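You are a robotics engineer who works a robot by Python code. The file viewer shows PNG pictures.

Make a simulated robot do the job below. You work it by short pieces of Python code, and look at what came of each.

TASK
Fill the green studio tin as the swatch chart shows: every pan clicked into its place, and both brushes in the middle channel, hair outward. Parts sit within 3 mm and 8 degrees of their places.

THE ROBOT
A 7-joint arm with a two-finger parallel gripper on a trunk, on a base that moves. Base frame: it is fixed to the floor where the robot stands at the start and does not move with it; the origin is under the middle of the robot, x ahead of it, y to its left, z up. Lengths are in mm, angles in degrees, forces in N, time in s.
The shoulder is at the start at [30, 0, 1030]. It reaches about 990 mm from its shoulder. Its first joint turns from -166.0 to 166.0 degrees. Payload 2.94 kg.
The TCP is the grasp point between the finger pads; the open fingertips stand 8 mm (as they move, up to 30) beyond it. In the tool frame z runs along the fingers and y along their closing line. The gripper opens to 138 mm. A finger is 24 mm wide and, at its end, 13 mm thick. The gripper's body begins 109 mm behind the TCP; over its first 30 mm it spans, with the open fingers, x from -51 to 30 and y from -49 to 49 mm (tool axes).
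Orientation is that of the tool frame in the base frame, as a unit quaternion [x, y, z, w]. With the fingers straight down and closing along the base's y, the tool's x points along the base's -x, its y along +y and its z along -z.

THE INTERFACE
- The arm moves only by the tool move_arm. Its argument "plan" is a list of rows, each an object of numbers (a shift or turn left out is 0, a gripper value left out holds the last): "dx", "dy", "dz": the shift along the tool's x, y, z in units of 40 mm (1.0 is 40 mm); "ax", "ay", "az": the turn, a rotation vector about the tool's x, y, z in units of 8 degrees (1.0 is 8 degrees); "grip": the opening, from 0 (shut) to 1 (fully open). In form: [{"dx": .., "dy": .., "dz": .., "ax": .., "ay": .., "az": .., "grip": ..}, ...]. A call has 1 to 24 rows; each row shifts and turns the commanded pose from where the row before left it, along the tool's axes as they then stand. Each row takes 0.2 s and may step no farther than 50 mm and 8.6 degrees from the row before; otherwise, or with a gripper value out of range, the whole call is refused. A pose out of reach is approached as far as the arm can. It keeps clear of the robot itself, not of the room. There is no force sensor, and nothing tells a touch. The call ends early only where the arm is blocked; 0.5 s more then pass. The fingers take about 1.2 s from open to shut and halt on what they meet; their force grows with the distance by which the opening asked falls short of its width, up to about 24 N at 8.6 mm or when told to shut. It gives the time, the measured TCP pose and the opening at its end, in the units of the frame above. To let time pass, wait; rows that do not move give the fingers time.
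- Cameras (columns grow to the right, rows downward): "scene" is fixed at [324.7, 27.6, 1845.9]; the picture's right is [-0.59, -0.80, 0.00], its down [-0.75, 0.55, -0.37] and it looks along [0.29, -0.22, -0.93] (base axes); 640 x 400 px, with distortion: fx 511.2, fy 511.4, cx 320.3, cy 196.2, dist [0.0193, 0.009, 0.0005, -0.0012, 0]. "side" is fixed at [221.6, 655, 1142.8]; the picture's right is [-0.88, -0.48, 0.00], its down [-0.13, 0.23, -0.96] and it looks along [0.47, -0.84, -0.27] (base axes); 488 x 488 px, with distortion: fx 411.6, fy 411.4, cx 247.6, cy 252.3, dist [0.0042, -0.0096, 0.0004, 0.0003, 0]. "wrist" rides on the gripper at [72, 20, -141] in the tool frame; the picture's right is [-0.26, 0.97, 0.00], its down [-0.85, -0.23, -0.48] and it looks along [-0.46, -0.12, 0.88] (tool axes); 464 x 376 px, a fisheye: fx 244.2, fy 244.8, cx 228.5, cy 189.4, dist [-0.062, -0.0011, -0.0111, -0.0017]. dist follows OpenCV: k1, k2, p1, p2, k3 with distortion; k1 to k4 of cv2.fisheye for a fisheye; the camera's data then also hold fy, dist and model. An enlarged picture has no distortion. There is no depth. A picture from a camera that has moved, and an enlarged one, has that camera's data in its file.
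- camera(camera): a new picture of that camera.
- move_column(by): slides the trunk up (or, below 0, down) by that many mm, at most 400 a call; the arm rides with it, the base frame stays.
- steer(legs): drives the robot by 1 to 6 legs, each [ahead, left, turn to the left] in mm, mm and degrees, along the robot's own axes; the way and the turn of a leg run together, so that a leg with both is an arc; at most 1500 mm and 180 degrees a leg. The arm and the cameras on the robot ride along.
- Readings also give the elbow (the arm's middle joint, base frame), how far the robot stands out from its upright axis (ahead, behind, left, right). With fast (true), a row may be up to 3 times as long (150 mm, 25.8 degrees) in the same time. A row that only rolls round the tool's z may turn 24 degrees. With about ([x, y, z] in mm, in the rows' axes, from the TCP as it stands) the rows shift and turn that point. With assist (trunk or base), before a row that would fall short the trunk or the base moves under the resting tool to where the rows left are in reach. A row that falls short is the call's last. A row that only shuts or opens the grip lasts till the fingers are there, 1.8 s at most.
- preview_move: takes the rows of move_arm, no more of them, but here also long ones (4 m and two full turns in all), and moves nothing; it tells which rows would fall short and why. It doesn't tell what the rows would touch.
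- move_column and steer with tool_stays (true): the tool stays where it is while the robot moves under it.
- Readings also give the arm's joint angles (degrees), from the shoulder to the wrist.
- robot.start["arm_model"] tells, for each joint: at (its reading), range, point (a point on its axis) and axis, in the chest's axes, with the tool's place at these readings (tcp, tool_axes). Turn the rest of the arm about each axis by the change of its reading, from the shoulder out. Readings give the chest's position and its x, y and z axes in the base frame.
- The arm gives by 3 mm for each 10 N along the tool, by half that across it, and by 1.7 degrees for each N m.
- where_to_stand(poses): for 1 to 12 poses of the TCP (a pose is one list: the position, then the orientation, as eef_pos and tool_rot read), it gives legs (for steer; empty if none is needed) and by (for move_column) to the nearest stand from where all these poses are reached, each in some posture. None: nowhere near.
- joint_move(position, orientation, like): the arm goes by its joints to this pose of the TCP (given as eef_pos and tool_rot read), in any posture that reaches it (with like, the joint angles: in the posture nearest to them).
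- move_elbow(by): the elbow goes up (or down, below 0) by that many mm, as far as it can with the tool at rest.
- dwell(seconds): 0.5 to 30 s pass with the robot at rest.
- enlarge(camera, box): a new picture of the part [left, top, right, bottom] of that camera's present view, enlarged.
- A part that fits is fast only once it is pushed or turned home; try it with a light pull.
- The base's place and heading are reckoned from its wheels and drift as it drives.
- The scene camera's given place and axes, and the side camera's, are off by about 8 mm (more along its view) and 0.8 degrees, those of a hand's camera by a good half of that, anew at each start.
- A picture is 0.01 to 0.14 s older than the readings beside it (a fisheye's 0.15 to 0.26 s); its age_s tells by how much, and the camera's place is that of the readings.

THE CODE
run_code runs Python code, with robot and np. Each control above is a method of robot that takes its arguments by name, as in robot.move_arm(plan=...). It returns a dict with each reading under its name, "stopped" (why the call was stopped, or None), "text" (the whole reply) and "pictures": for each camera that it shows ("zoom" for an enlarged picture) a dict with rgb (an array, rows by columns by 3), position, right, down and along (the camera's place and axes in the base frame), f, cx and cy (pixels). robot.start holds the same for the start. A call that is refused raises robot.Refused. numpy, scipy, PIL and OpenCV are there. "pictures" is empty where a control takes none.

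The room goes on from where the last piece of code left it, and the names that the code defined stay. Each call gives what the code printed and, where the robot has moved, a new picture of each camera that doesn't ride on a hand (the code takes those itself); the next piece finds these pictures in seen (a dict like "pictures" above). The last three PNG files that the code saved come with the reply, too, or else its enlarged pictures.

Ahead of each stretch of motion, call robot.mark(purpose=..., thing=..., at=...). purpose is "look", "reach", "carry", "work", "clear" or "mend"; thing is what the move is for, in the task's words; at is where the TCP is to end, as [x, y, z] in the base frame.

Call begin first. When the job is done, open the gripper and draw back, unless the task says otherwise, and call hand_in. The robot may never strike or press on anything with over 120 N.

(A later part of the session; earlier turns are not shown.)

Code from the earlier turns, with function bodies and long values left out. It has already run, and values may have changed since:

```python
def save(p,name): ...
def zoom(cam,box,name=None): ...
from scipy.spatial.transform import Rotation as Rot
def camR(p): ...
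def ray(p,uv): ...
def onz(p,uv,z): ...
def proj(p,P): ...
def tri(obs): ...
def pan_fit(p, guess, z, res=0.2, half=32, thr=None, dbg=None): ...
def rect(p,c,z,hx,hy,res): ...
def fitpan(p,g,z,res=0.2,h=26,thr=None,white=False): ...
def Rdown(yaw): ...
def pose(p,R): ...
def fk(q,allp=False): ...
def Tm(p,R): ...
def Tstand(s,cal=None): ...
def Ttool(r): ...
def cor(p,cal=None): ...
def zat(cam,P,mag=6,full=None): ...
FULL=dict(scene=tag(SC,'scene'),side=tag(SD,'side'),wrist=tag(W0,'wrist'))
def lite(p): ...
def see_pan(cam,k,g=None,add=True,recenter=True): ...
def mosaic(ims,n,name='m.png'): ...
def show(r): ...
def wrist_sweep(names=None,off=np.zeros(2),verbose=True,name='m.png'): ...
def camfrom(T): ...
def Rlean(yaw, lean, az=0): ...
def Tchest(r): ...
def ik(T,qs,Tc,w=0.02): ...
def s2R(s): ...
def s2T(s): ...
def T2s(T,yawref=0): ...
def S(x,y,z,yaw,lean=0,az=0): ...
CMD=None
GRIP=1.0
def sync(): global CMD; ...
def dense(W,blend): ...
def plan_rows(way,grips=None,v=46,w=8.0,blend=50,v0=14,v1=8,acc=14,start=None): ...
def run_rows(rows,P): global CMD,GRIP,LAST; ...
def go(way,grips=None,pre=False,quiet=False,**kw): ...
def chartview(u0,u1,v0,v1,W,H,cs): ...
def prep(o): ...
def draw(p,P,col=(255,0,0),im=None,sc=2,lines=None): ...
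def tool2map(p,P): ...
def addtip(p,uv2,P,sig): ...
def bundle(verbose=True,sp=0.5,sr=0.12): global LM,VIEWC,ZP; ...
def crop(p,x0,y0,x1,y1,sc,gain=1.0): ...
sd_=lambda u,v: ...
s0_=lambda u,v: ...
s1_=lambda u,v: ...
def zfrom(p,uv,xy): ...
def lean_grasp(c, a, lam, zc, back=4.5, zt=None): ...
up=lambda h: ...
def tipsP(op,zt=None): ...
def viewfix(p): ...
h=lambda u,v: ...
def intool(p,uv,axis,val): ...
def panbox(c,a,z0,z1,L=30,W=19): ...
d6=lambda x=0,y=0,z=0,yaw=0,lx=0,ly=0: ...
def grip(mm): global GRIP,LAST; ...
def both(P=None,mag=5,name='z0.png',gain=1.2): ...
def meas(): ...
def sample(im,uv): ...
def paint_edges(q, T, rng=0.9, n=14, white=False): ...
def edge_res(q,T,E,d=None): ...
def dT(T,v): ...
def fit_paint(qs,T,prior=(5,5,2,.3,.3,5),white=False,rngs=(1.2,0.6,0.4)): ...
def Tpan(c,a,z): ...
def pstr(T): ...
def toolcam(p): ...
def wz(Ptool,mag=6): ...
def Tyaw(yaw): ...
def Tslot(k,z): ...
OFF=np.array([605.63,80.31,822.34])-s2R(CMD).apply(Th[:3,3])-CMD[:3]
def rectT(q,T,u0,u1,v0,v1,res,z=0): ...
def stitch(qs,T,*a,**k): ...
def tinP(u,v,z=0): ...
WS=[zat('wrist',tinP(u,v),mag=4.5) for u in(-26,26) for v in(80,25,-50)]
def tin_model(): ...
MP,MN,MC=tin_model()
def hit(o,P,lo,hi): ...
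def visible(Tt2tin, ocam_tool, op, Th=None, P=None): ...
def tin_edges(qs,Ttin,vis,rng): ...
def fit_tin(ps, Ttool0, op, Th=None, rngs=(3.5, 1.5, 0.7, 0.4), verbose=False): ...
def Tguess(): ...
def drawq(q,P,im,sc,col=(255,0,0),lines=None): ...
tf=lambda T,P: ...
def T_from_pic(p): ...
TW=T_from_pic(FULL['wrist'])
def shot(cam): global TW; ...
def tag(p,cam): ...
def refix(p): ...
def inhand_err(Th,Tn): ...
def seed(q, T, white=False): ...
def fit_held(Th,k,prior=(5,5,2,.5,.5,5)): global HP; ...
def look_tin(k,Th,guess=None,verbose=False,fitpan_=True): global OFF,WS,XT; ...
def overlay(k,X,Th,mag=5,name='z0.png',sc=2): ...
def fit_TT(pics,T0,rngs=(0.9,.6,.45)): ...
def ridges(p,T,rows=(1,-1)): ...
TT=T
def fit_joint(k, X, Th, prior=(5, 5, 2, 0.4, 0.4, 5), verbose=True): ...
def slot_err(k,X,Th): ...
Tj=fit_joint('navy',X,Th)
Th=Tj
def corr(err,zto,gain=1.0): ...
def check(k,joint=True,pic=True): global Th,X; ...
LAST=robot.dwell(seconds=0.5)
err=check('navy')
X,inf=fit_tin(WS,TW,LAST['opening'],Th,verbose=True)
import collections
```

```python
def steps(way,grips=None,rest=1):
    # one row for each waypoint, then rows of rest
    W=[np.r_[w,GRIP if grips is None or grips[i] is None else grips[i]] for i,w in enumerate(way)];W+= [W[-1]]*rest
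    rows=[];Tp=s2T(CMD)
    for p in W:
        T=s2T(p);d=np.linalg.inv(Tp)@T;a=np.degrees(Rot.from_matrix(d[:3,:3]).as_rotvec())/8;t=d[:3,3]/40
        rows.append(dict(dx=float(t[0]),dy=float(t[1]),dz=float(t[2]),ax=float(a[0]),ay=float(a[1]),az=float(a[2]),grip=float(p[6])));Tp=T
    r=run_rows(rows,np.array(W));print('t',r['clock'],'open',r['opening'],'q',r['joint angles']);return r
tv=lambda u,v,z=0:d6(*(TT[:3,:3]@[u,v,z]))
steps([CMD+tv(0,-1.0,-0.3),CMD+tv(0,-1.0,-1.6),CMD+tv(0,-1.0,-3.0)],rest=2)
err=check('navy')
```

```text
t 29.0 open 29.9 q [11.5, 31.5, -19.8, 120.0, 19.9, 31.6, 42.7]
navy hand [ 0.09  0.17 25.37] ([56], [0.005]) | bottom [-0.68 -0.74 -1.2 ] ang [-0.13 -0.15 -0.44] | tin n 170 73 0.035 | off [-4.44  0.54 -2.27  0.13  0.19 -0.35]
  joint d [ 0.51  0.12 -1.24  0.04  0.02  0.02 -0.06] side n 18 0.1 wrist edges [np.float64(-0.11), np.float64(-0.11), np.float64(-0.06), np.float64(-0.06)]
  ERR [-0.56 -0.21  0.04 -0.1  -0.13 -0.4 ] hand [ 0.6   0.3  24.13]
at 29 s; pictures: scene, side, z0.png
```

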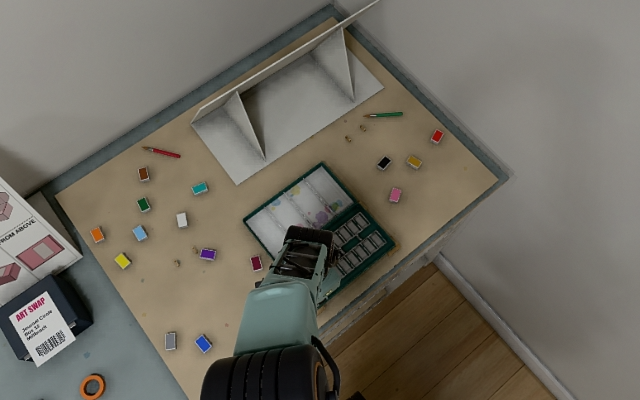

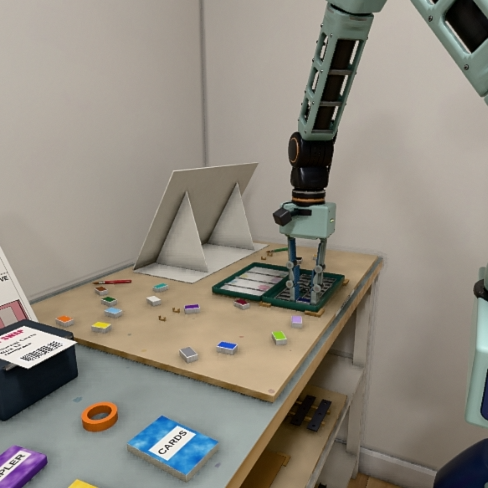

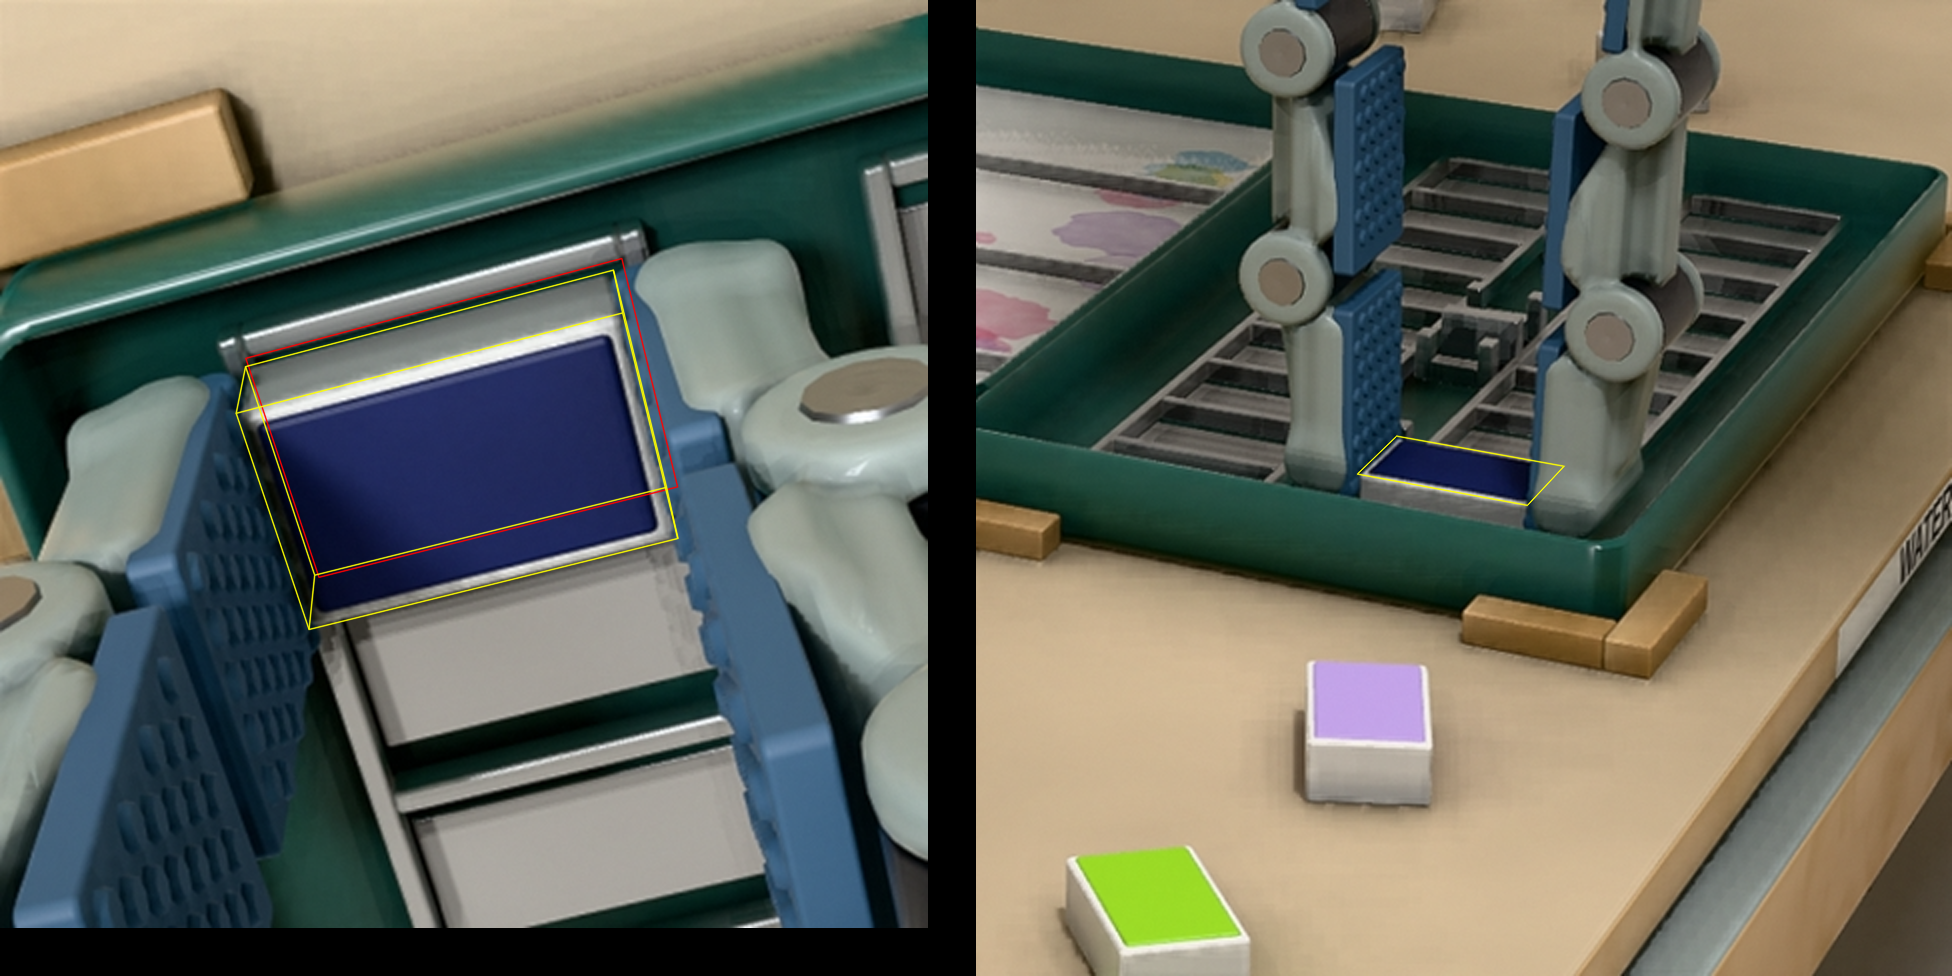

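```python
steps([CMD+tv(0.5,0.1,0.3),CMD+tv(1.0,0.2,0.3)],rest=2)
err=check('navy')
```

```text
t 29.9 open 29.9 q [11.4, 31.7, -19.8, 120.1, 19.9, 31.2, 42.8]
navy hand [ 0.08  0.17 25.38] ([56], [0.006]) | bottom [-0.37 -0.12 -3.02] ang [-0.2   0.2  -0.43] | tin n 159 67 0.025 | off [-4.93  0.95 -4.38  0.07 -0.14 -0.35]
  joint d [ 0.21  0.05 -0.5   0.02 -0.05 -0.   -0.02] side n 18 0.09 wrist edges [np.float64(-0.04), np.float64(-0.04), np.float64(-0.02), np.float64(-0.03)]
  ERR [-0.31  0.1  -2.52 -0.2   0.15 -0.42] hand [ 0.29  0.21 24.88]
at 30 s; pictures: scene, side, z0.png
```

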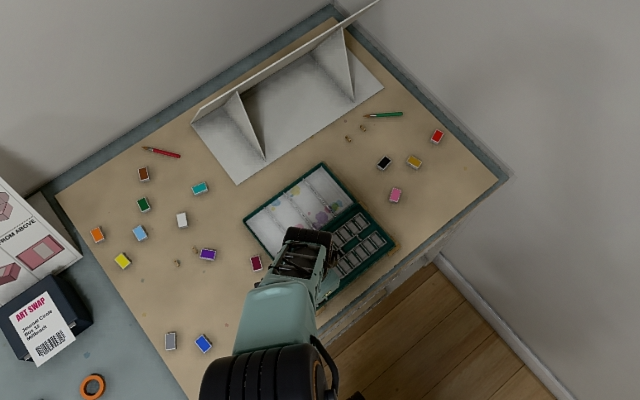

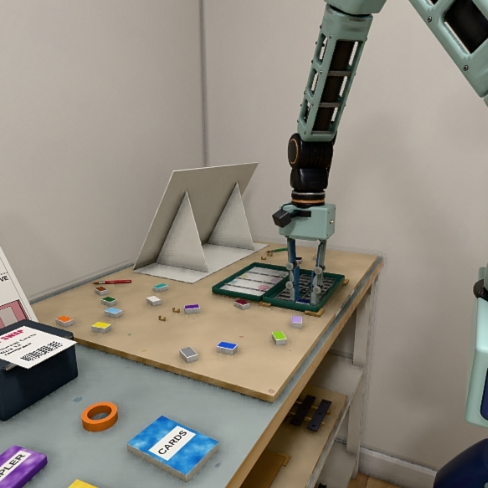

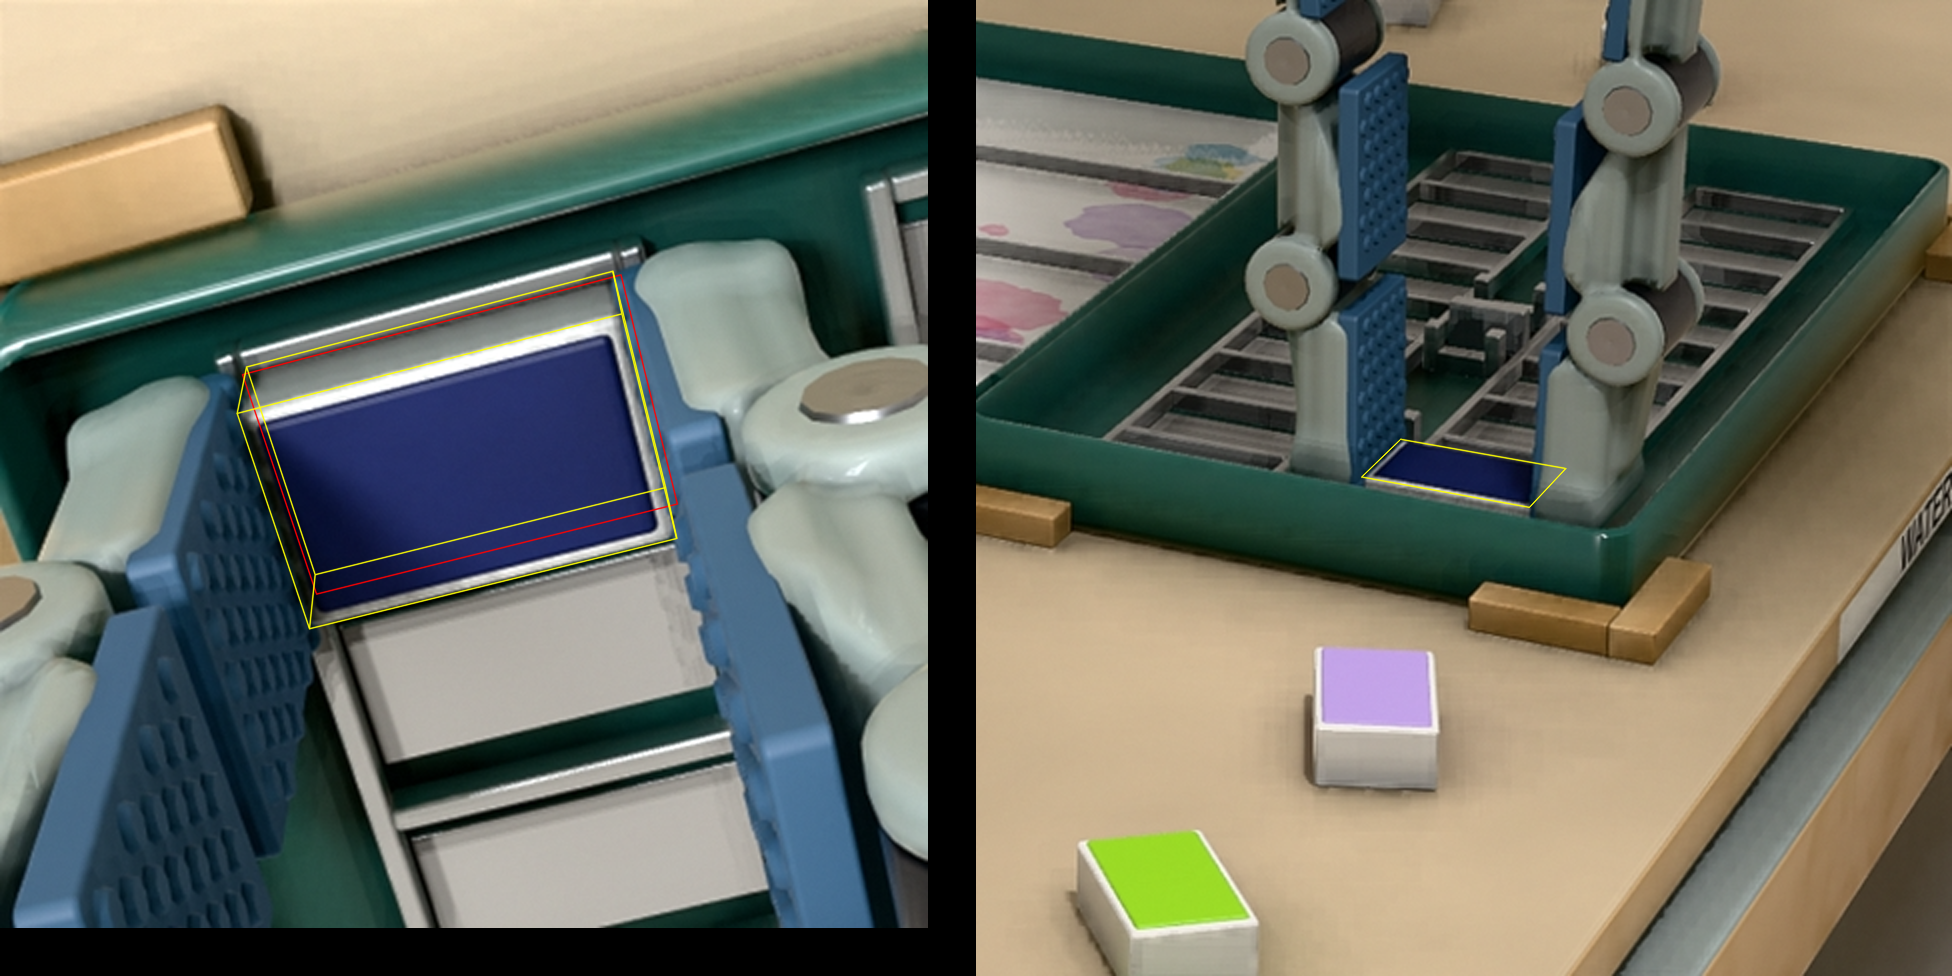

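```python
robot.mark(purpose='work',thing='navy pan',at=list(map(float,CMD[:3]+OFF-[0,0,3])))
steps([CMD+tv(0,0,-1.5),CMD+tv(0,0,-3.0)],rest=2)
err=check('navy')
```

```text
t 30.8 open 29.9 q [11.5, 31.9, -19.7, 120.0, 20.1, 31.1, 42.7]
navy hand [ 0.09  0.15 25.35] ([56], [0.005]) | bottom [-0.21 -0.26 -4.18] ang [-0.2   0.03 -0.44] | tin n 157 67 0.033 | off [-4.87  0.81 -2.57  0.09  0.07 -0.37]
  joint d [ 0.39  0.09 -0.93  0.04 -0.07  0.   -0.04] side n 18 0.09 wrist edges [np.float64(-0.08), np.float64(-0.08), np.float64(-0.04), np.float64(-0.05)]
  ERR [-0.1   0.14 -3.25 -0.2  -0.04 -0.41] hand [ 0.48  0.25 24.42]
at 31 s; pictures: scene, side, z0.png
```

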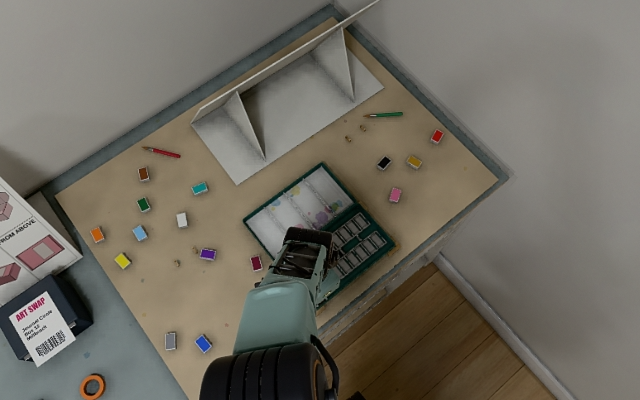

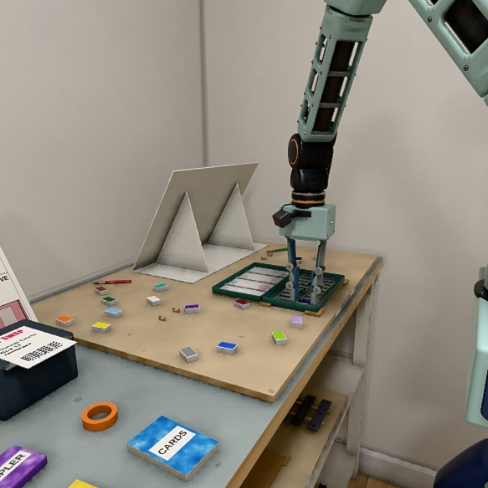

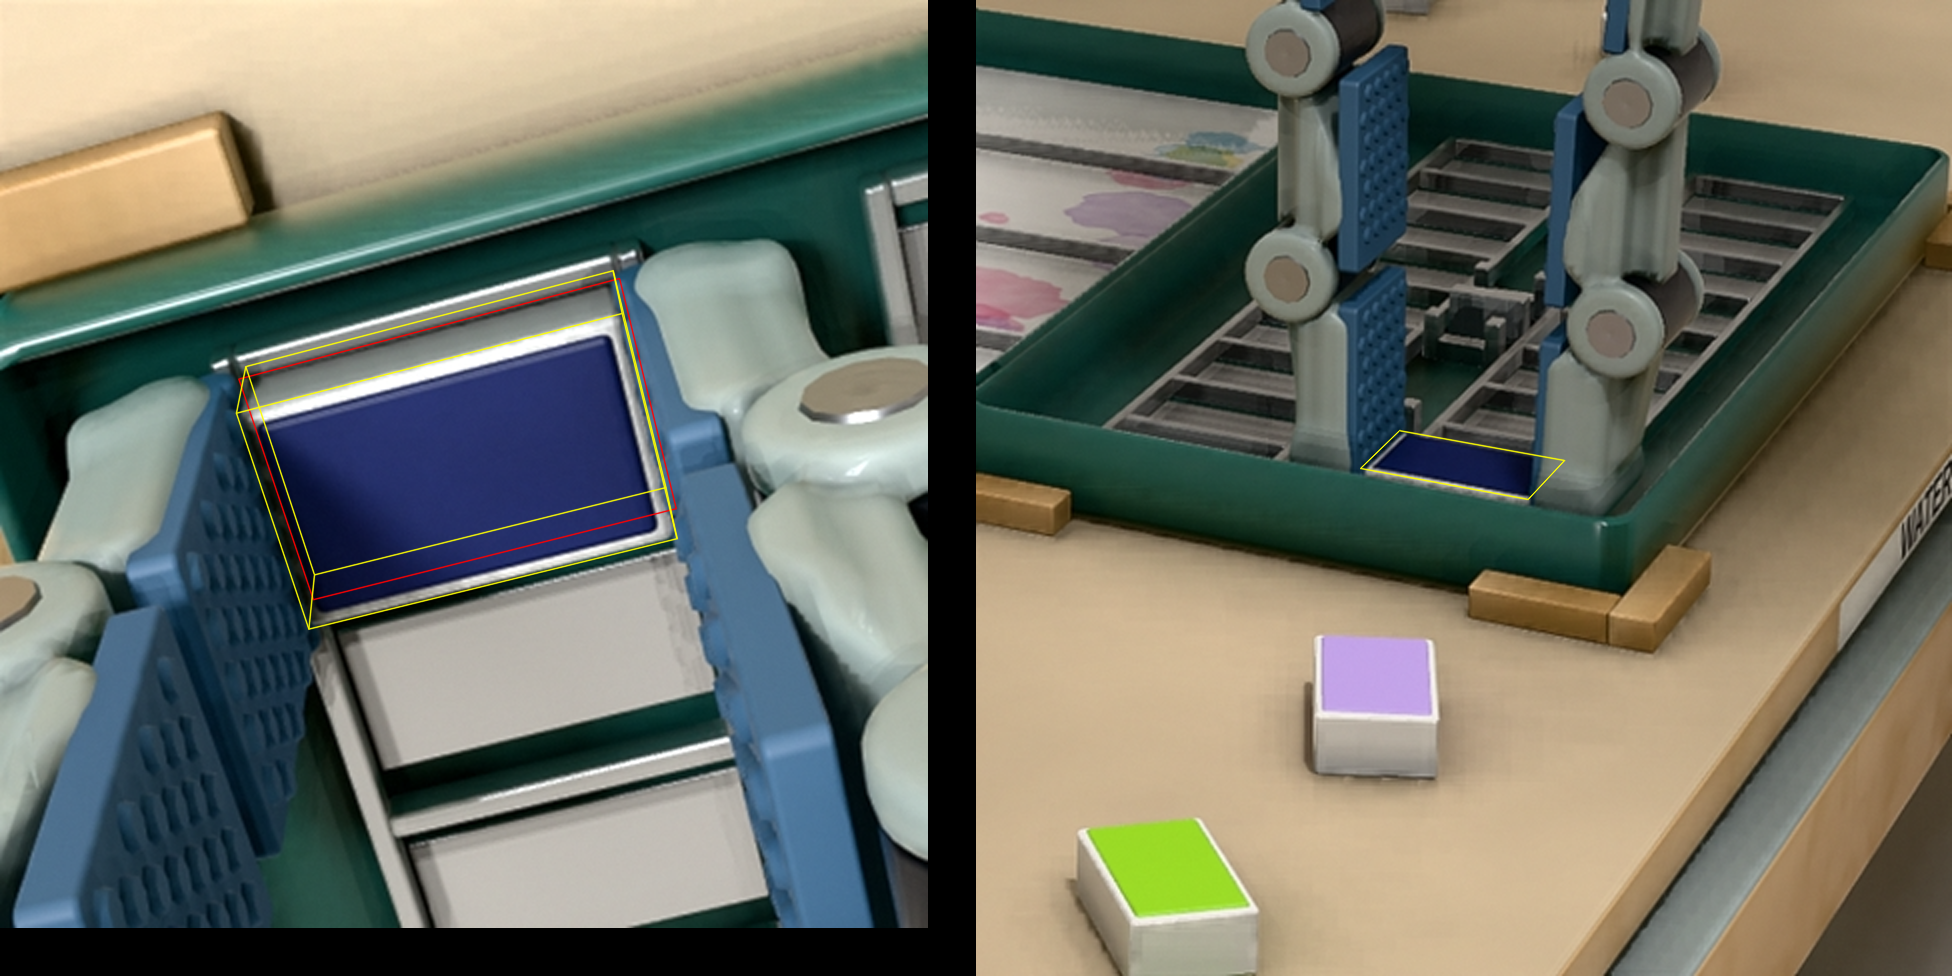

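```python
steps([CMD+tv(0,0,-1.5),CMD+tv(0,0,-3.0)],rest=2)
err=check('navy')
```

```text
t 31.7 open 29.9 q [11.6, 32.0, -19.6, 120.0, 20.2, 31.0, 42.6]
navy hand [ 0.11  0.15 25.06] ([56], [0.004]) | bottom [ 0.   -0.35 -4.27] ang [-0.28  0.05 -0.23] | tin n 156 67 0.031 | off [-4.66  0.64  0.05  0.06  0.09 -0.29]
  joint d [ 0.36  0.09 -0.87  0.03 -0.01  0.01 -0.04] side n 18 0.15 wrist edges [np.float64(-0.07), np.float64(-0.07), np.float64(-0.04), np.float64(-0.05)]
  ERR [ 0.09  0.02 -3.4  -0.27  0.04 -0.21] hand [ 0.47  0.24 24.19]
at 32 s; pictures: scene, side, z0.png
```

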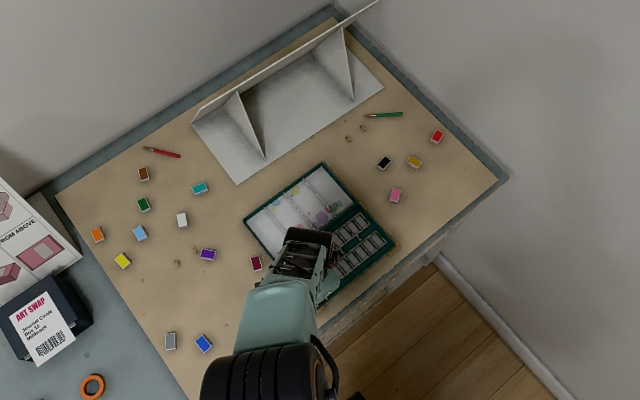

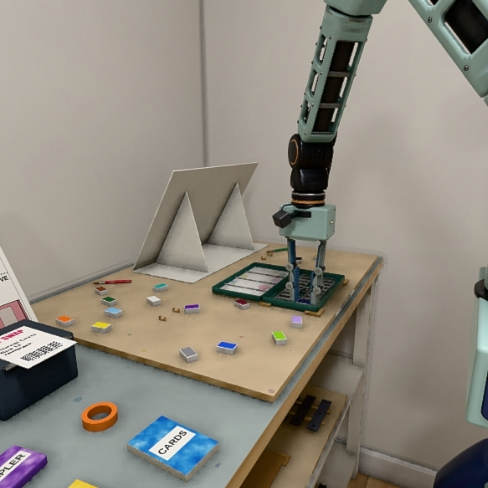

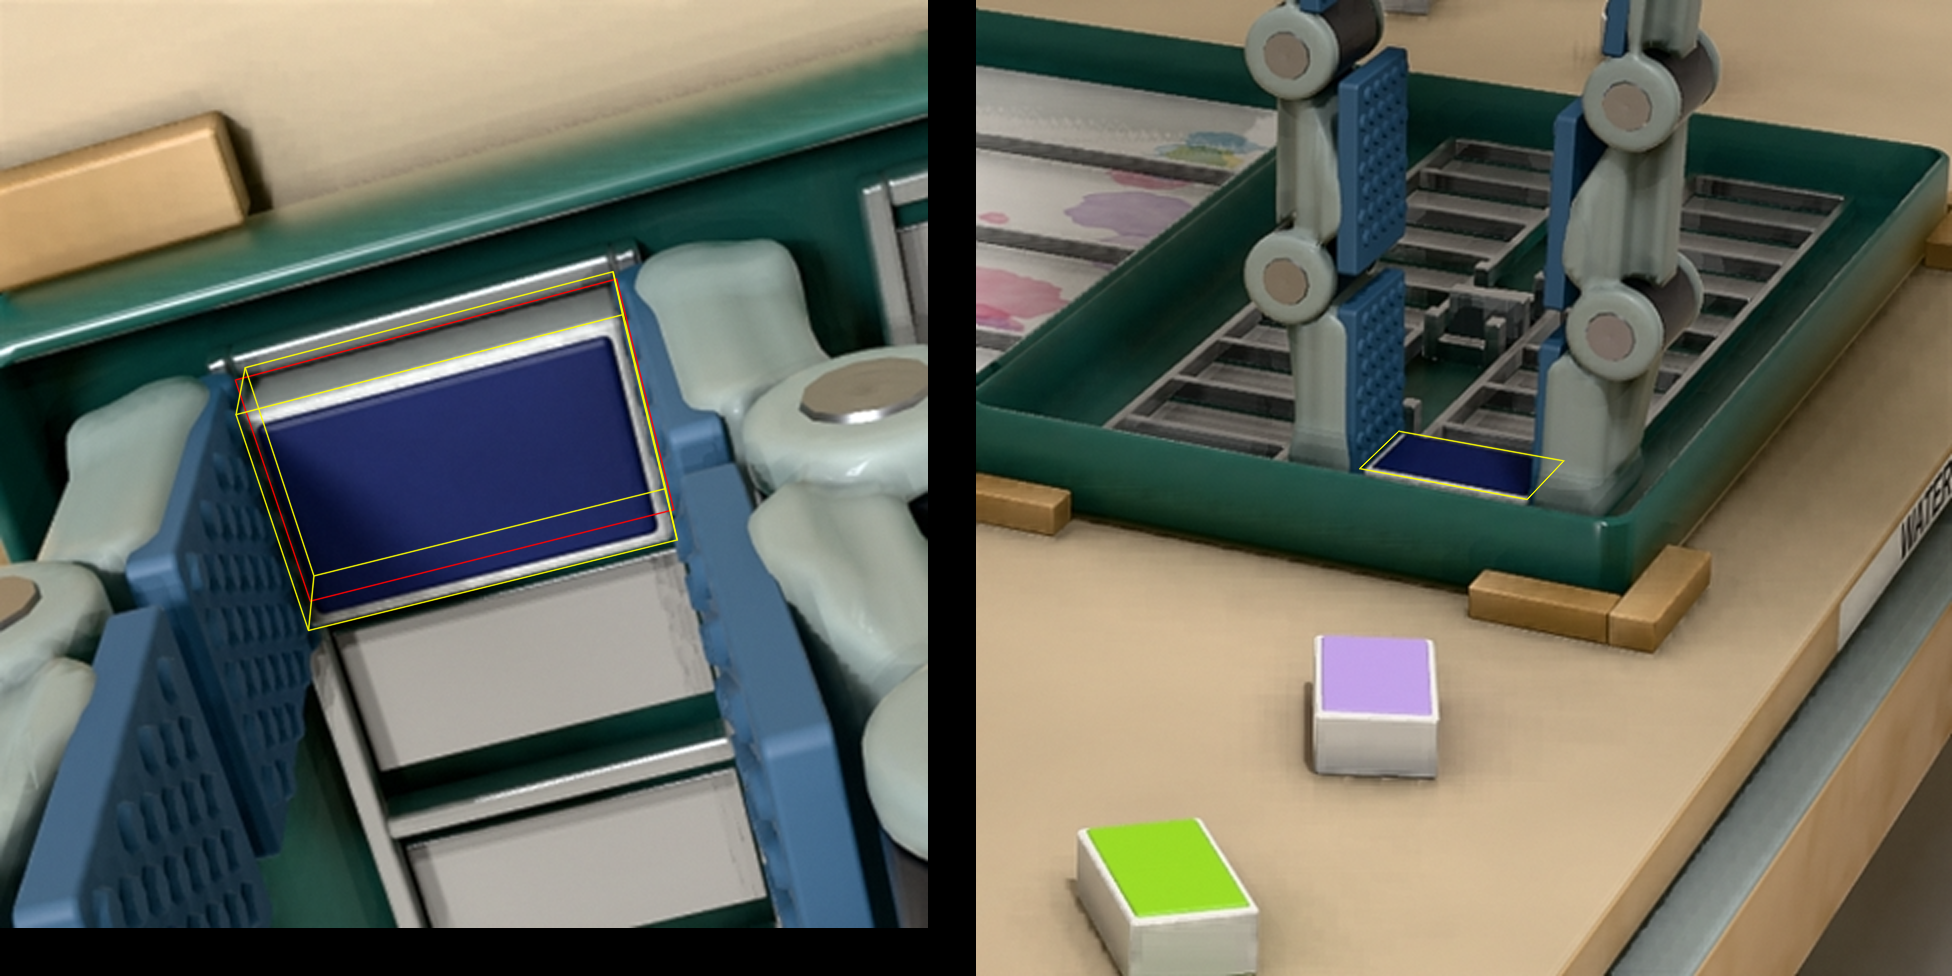

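```python
steps([CMD+tv(0,0,3),CMD+tv(0,0,5.3),CMD+tv(0,0,6.4)],rest=2)
err=check('navy')
```

```text
t 32.8 open 29.9 q [11.4, 31.8, -19.8, 120.0, 20.0, 31.3, 42.8]
navy hand [ 0.11  0.16 24.79] ([56], [0.008]) | bottom [ 0.28 -0.17 -2.9 ] ang [-0.27  0.08 -0.29] | tin n 155 66 0.031 | off [-4.38  0.87 -5.26  0.11  0.06 -0.39]
  joint d [ 0.43  0.1  -1.04  0.04 -0.03  0.01 -0.05] side n 18 0.12 wrist edges [np.float64(-0.09), np.float64(-0.09), np.float64(-0.05), np.float64(-0.05)]
  ERR [ 0.39  0.28 -1.86 -0.25  0.05 -0.25] hand [ 0.55  0.26 23.75]
at 33 s; pictures: scene, side, z0.png
```

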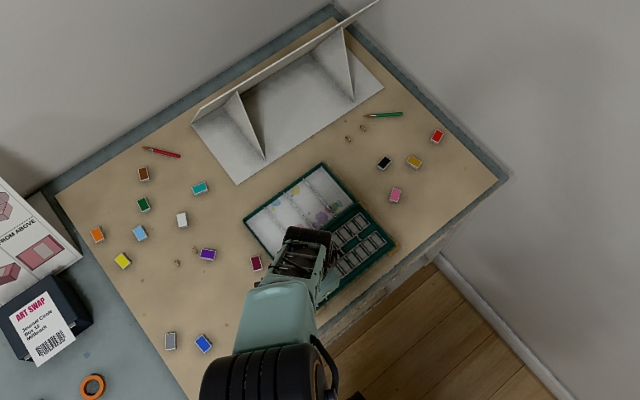

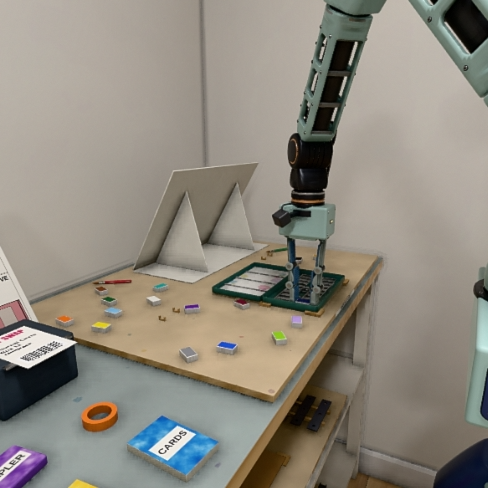

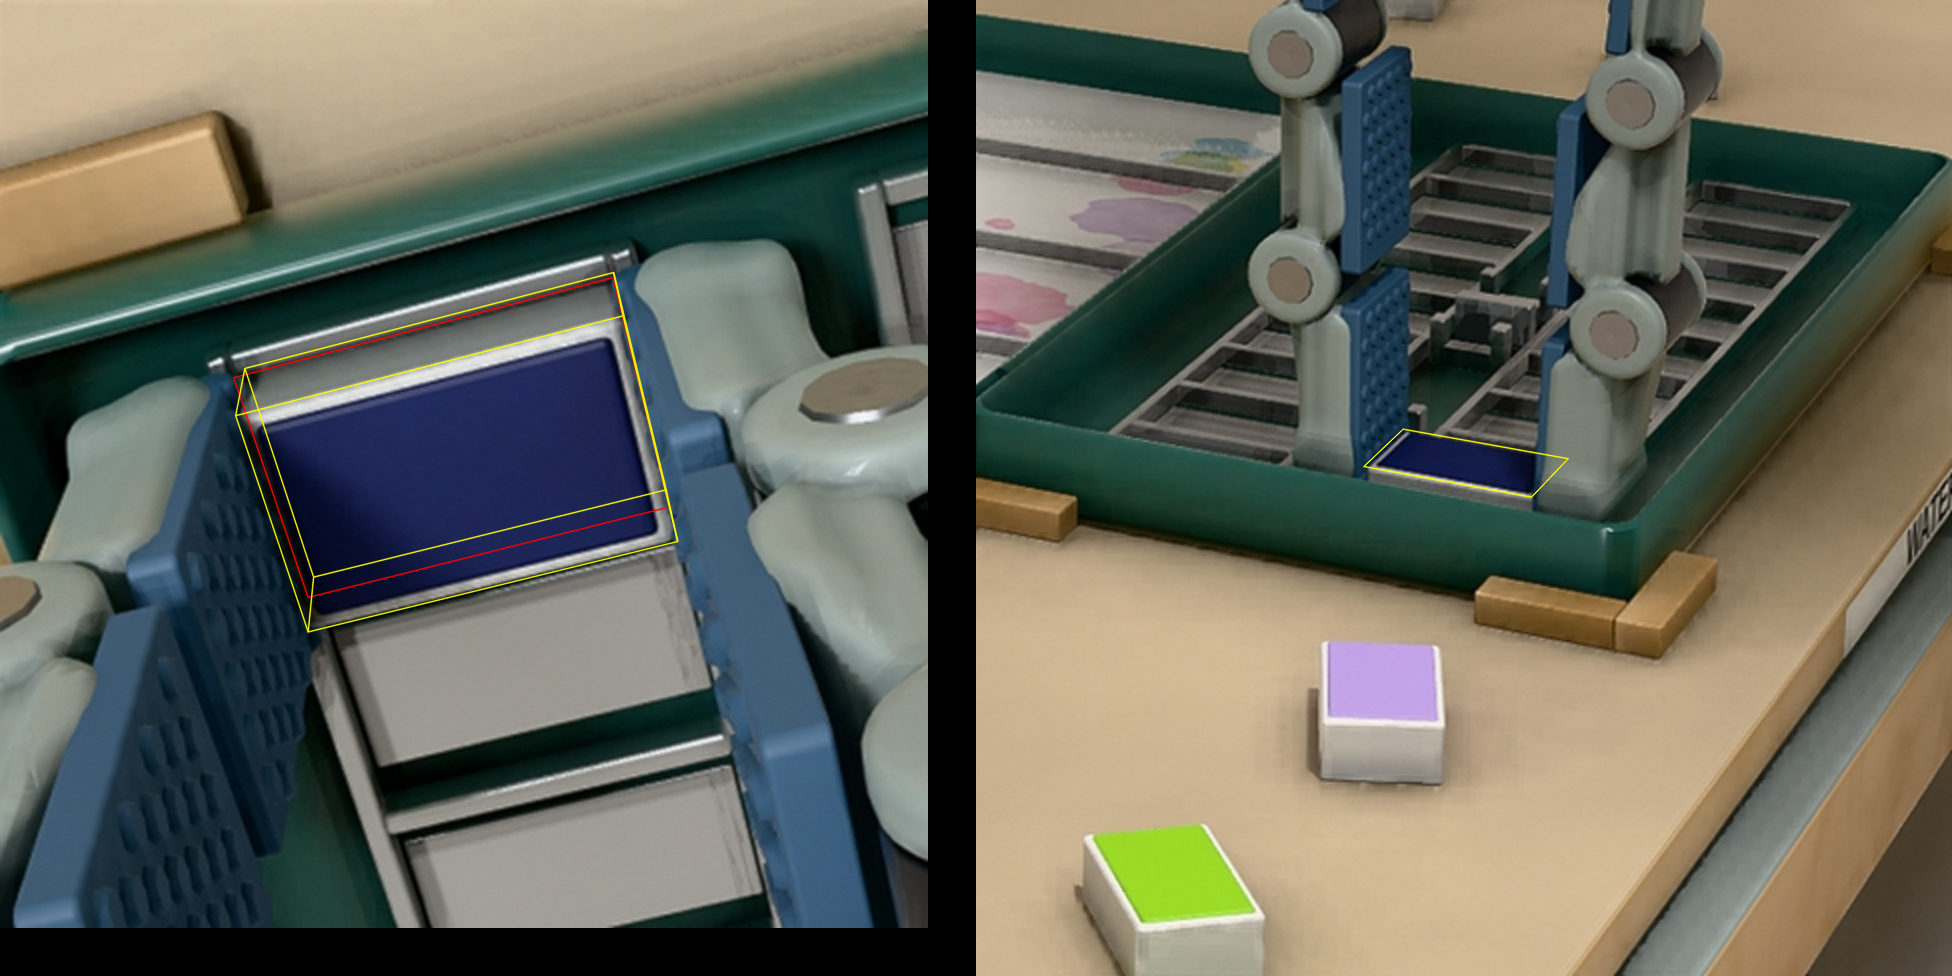

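```python
steps([CMD+tv(-0.2,0,-2),CMD+tv(-0.3,-.1,-5),CMD+tv(-0.3,-.1,-8.6)],[21/138]*3,rest=2)
err=check('navy',pic=False)
steps([CMD+tv(0,0,3),CMD+tv(0,0,5.8)],rest=1)
err=check('navy',pic=False)
r=grip(29.2);show(r)
steps([CMD],rest=1)
err=check('navy')
```

```text
t 33.9 open 29.9 q [11.7, 32.2, -19.5, 119.7, 20.2, 31.1, 42.5]
navy hand [ 0.14  0.15 24.7 ] ([55], [0.007]) | bottom [ 0.37 -0.76 -4.27] ang [-0.18 -0.05 -0.12] | tin n 165 76 0.033 | off [-4.03  0.28  1.89  0.18  0.16 -0.28]
  joint d [ 0.34  0.08 -0.83  0.03 -0.01  0.01 -0.04] side n 18 0.16 wrist edges [np.float64(-0.07), np.float64(-0.07), np.float64(-0.04), np.float64(-0.04)]
  ERR [ 0.45 -0.41 -3.45 -0.17 -0.06 -0.09] hand [ 0.49  0.23 23.87]
t 34.6 open 29.9 q [11.5, 31.8, -19.7, 120.1, 20.1, 31.1, 42.7]
navy hand [ 0.13  0.16 24.71] ([54], [0.007]) | bottom [ 0.32 -0.75 -4.01] ang [-0.21  0.1  -0.15] | tin n 164 75 0.031 | off [-4.04  0.31 -3.64  0.2   0.1  -0.29]
  joint d [ 0.42  0.1  -1.02  0.04 -0.07  0.   -0.05] side n 18 0.12 wrist edges [np.float64(-0.08), np.float64(-0.08), np.float64(-0.05), np.float64(-0.05)]
  ERR [ 0.43 -0.32 -3.   -0.21  0.03 -0.11] hand [ 0.56  0.26 23.7 ]
t 35.5 pos [496.7, -79.0, 854.4] rot [0.697, 0.717, 0.0, 0.001] open 29.9 q [11.5, 31.8, -19.7, 120.1, 20.1, 31.0, 42.6] stop None
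t 36.1 open 29.9 q [11.5, 31.9, -19.7, 120.1, 20.0, 31.0, 42.7]
navy hand [ 0.76  0.15 24.85] ([56], [0.005]) | bottom [-0.01 -0.44 -3.68] ang [-0.33  0.24 -0.29] | tin n 156 67 0.024 | off [-4.25  0.02 -3.17  0.05 -0.07 -0.31]
  joint d [ 0.32  0.07 -0.77  0.03 -0.09 -0.01 -0.04] side n 18 0.11 wrist edges [np.float64(-0.06), np.float64(-0.06), np.float64(-0.04), np.float64(-0.04)]
  ERR [ 0.08 -0.11 -2.92 -0.34  0.15 -0.27] hand [ 1.08  0.22 24.08]
at 36 s; pictures: scene, side, z0.png
```

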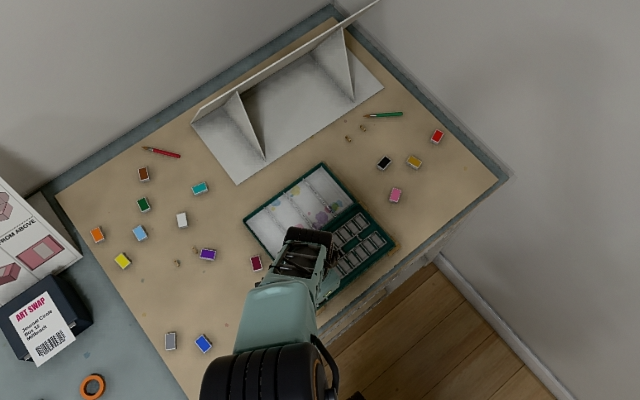

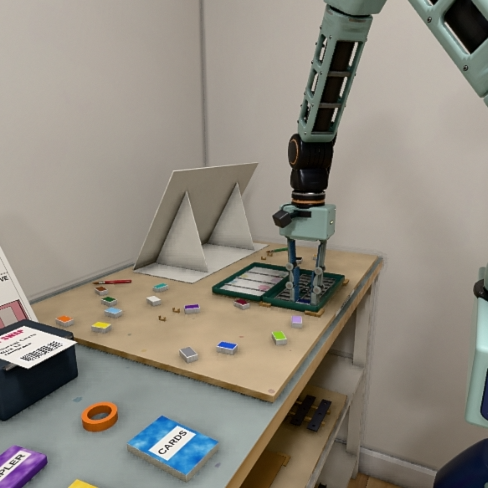

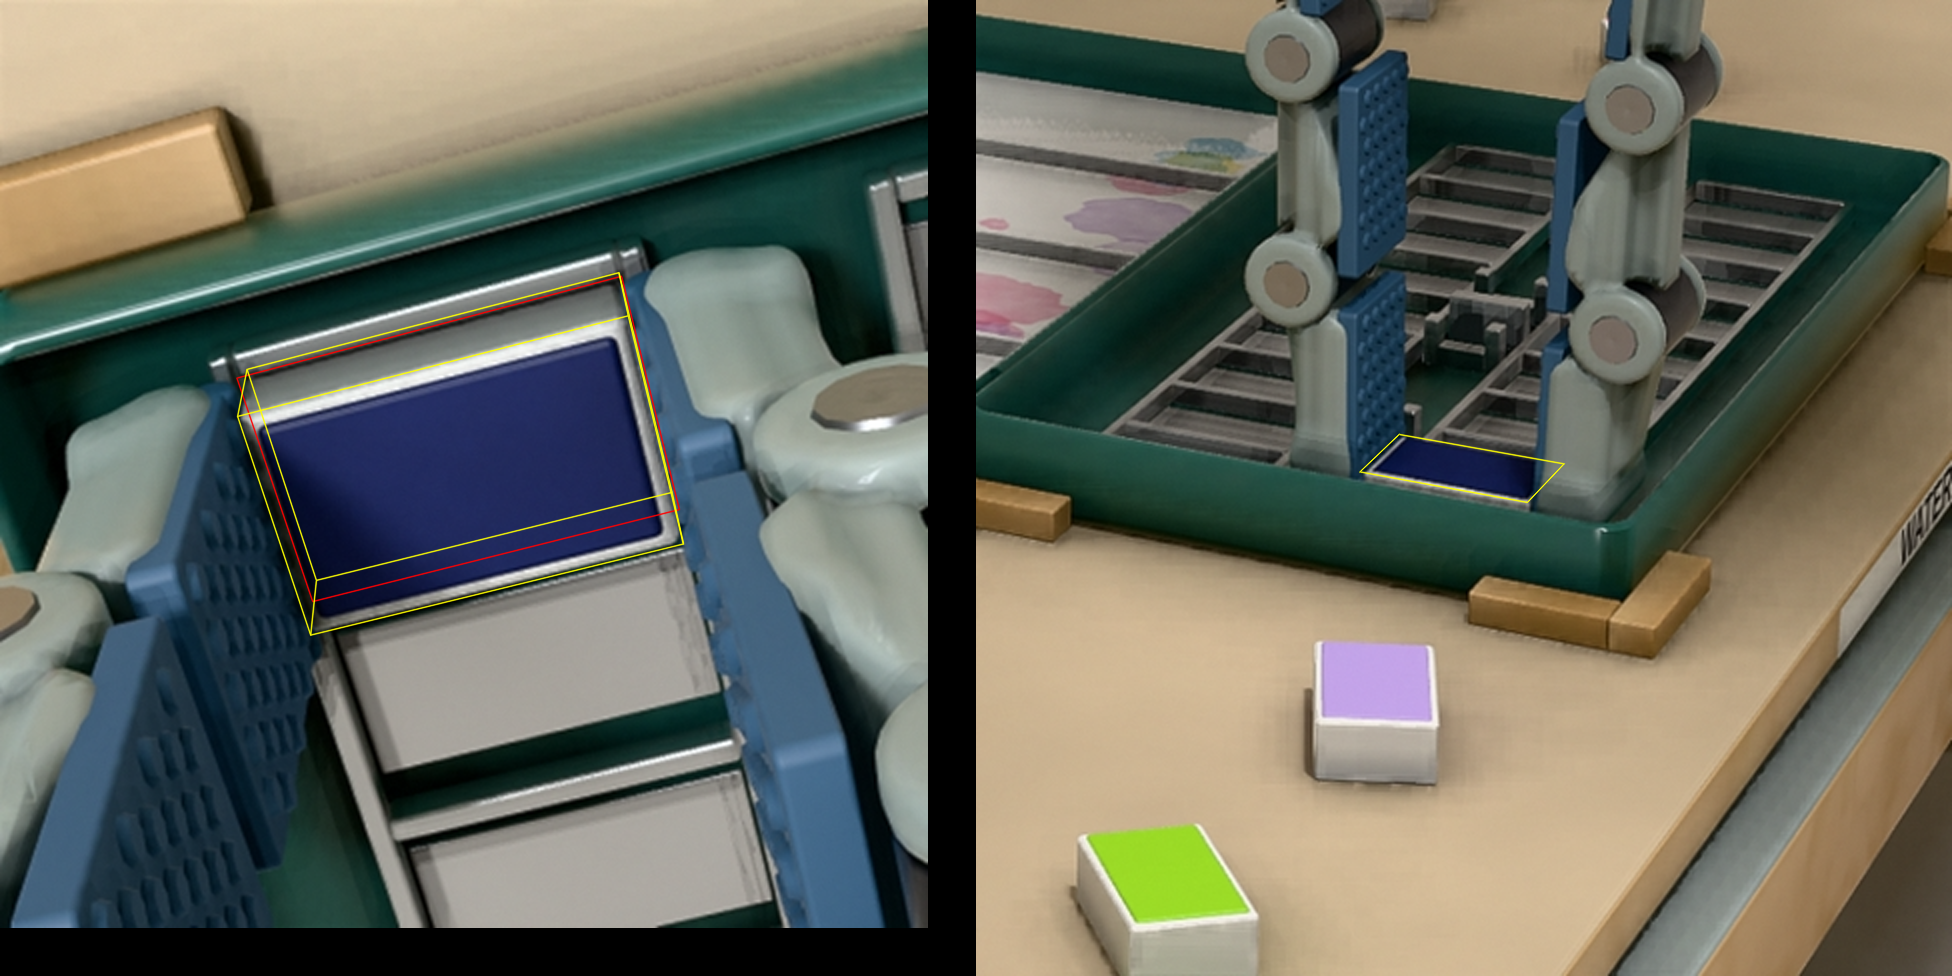

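```python
steps([CMD+tv(0,0,1.2),CMD+tv(0,0,2.5)],rest=2)
err=check('navy')
```

```text
t 37.0 open 29.9 q [11.5, 31.6, -19.7, 120.3, 20.0, 31.1, 42.6]
navy hand [ 0.37  0.14 25.32] ([56], [0.005]) | bottom [-0.46 -0.17 -3.44] ang [-0.14 -0.42 -1.04] | tin n 158 67 0.041 | off [-5.03  0.88 -4.96  0.14  0.36 -0.49]
  joint d [ 0.54  0.13 -1.3   0.03  0.1   0.05 -0.06] side n 18 0.18 wrist edges [np.float64(-0.11), np.float64(-0.11), np.float64(-0.06), np.float64(-0.06)]
  ERR [-0.35  0.38 -2.14 -0.09 -0.32 -1.02] hand [ 0.9   0.28 24.02]
at 37 s; pictures: scene, side, z0.png
```

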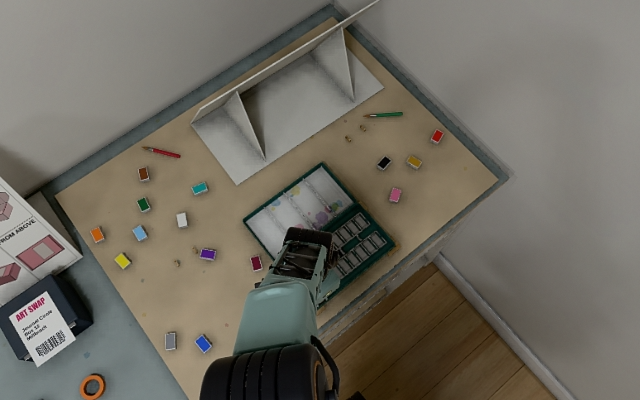

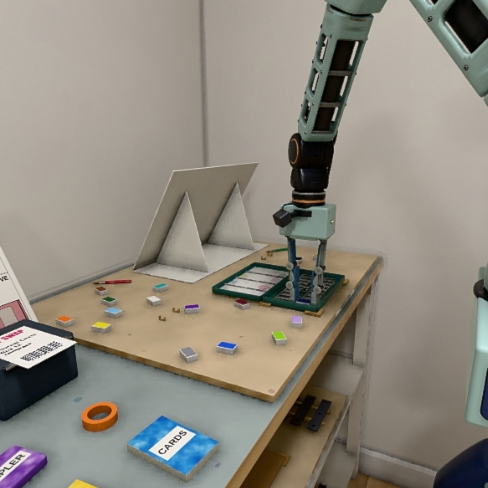

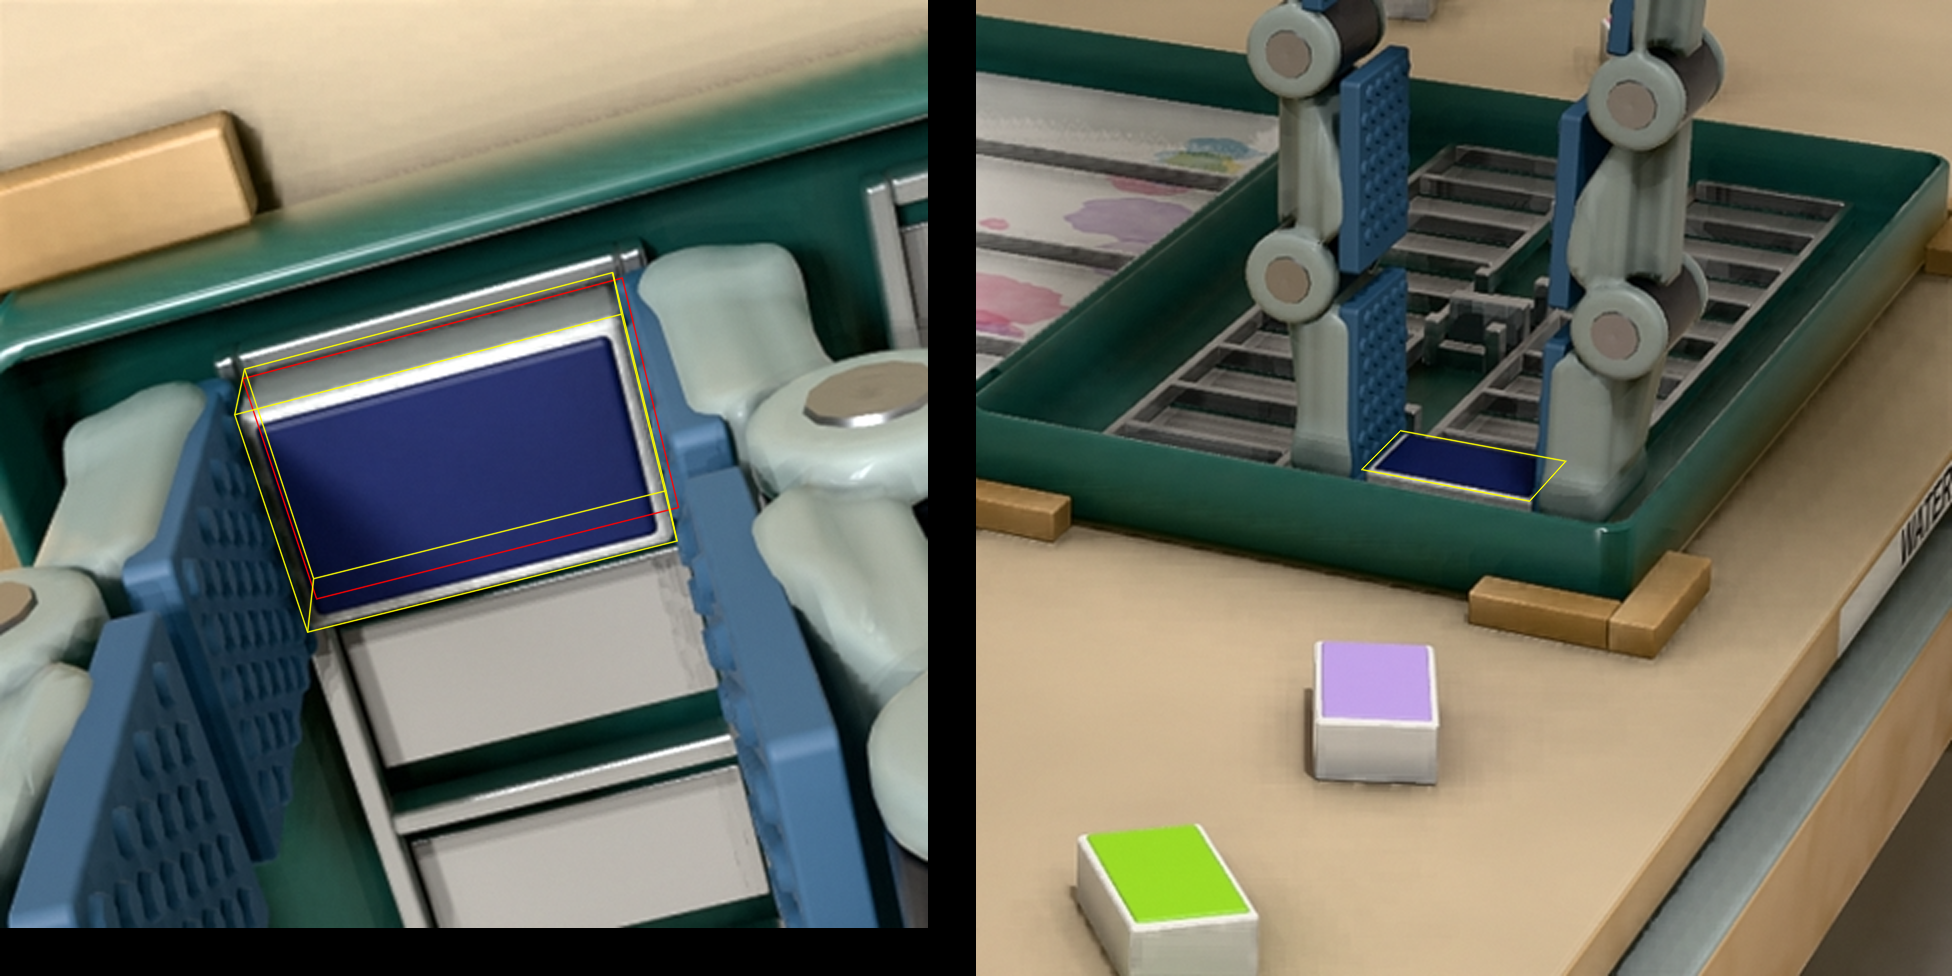

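```python
steps([CMD+tv(0,0,1.0),CMD+tv(0,0,2.0)],rest=2)
err=check('navy')
```

```text
t 37.9 open 29.9 q [11.3, 31.5, -19.9, 120.0, 19.8, 31.5, 42.8]
navy hand [ 0.34  0.12 25.49] ([56], [0.007]) | bottom [ 0.17 -0.74 -1.46] ang [-0.23 -0.55 -1.1 ] | tin n 165 72 0.035 | off [-4.33  0.35 -4.81  0.09  0.25 -0.42]
  joint d [ 0.49  0.12 -1.19  0.04 -0.04  0.02 -0.06] side n 18 0.15 wrist edges [np.float64(-0.1), np.float64(-0.1), np.float64(-0.05), np.float64(-0.06)]
  ERR [ 0.3  -0.23 -0.27 -0.21 -0.59 -1.07] hand [ 0.83  0.24 24.3 ]
at 38 s; pictures: scene, side, z0.png
```

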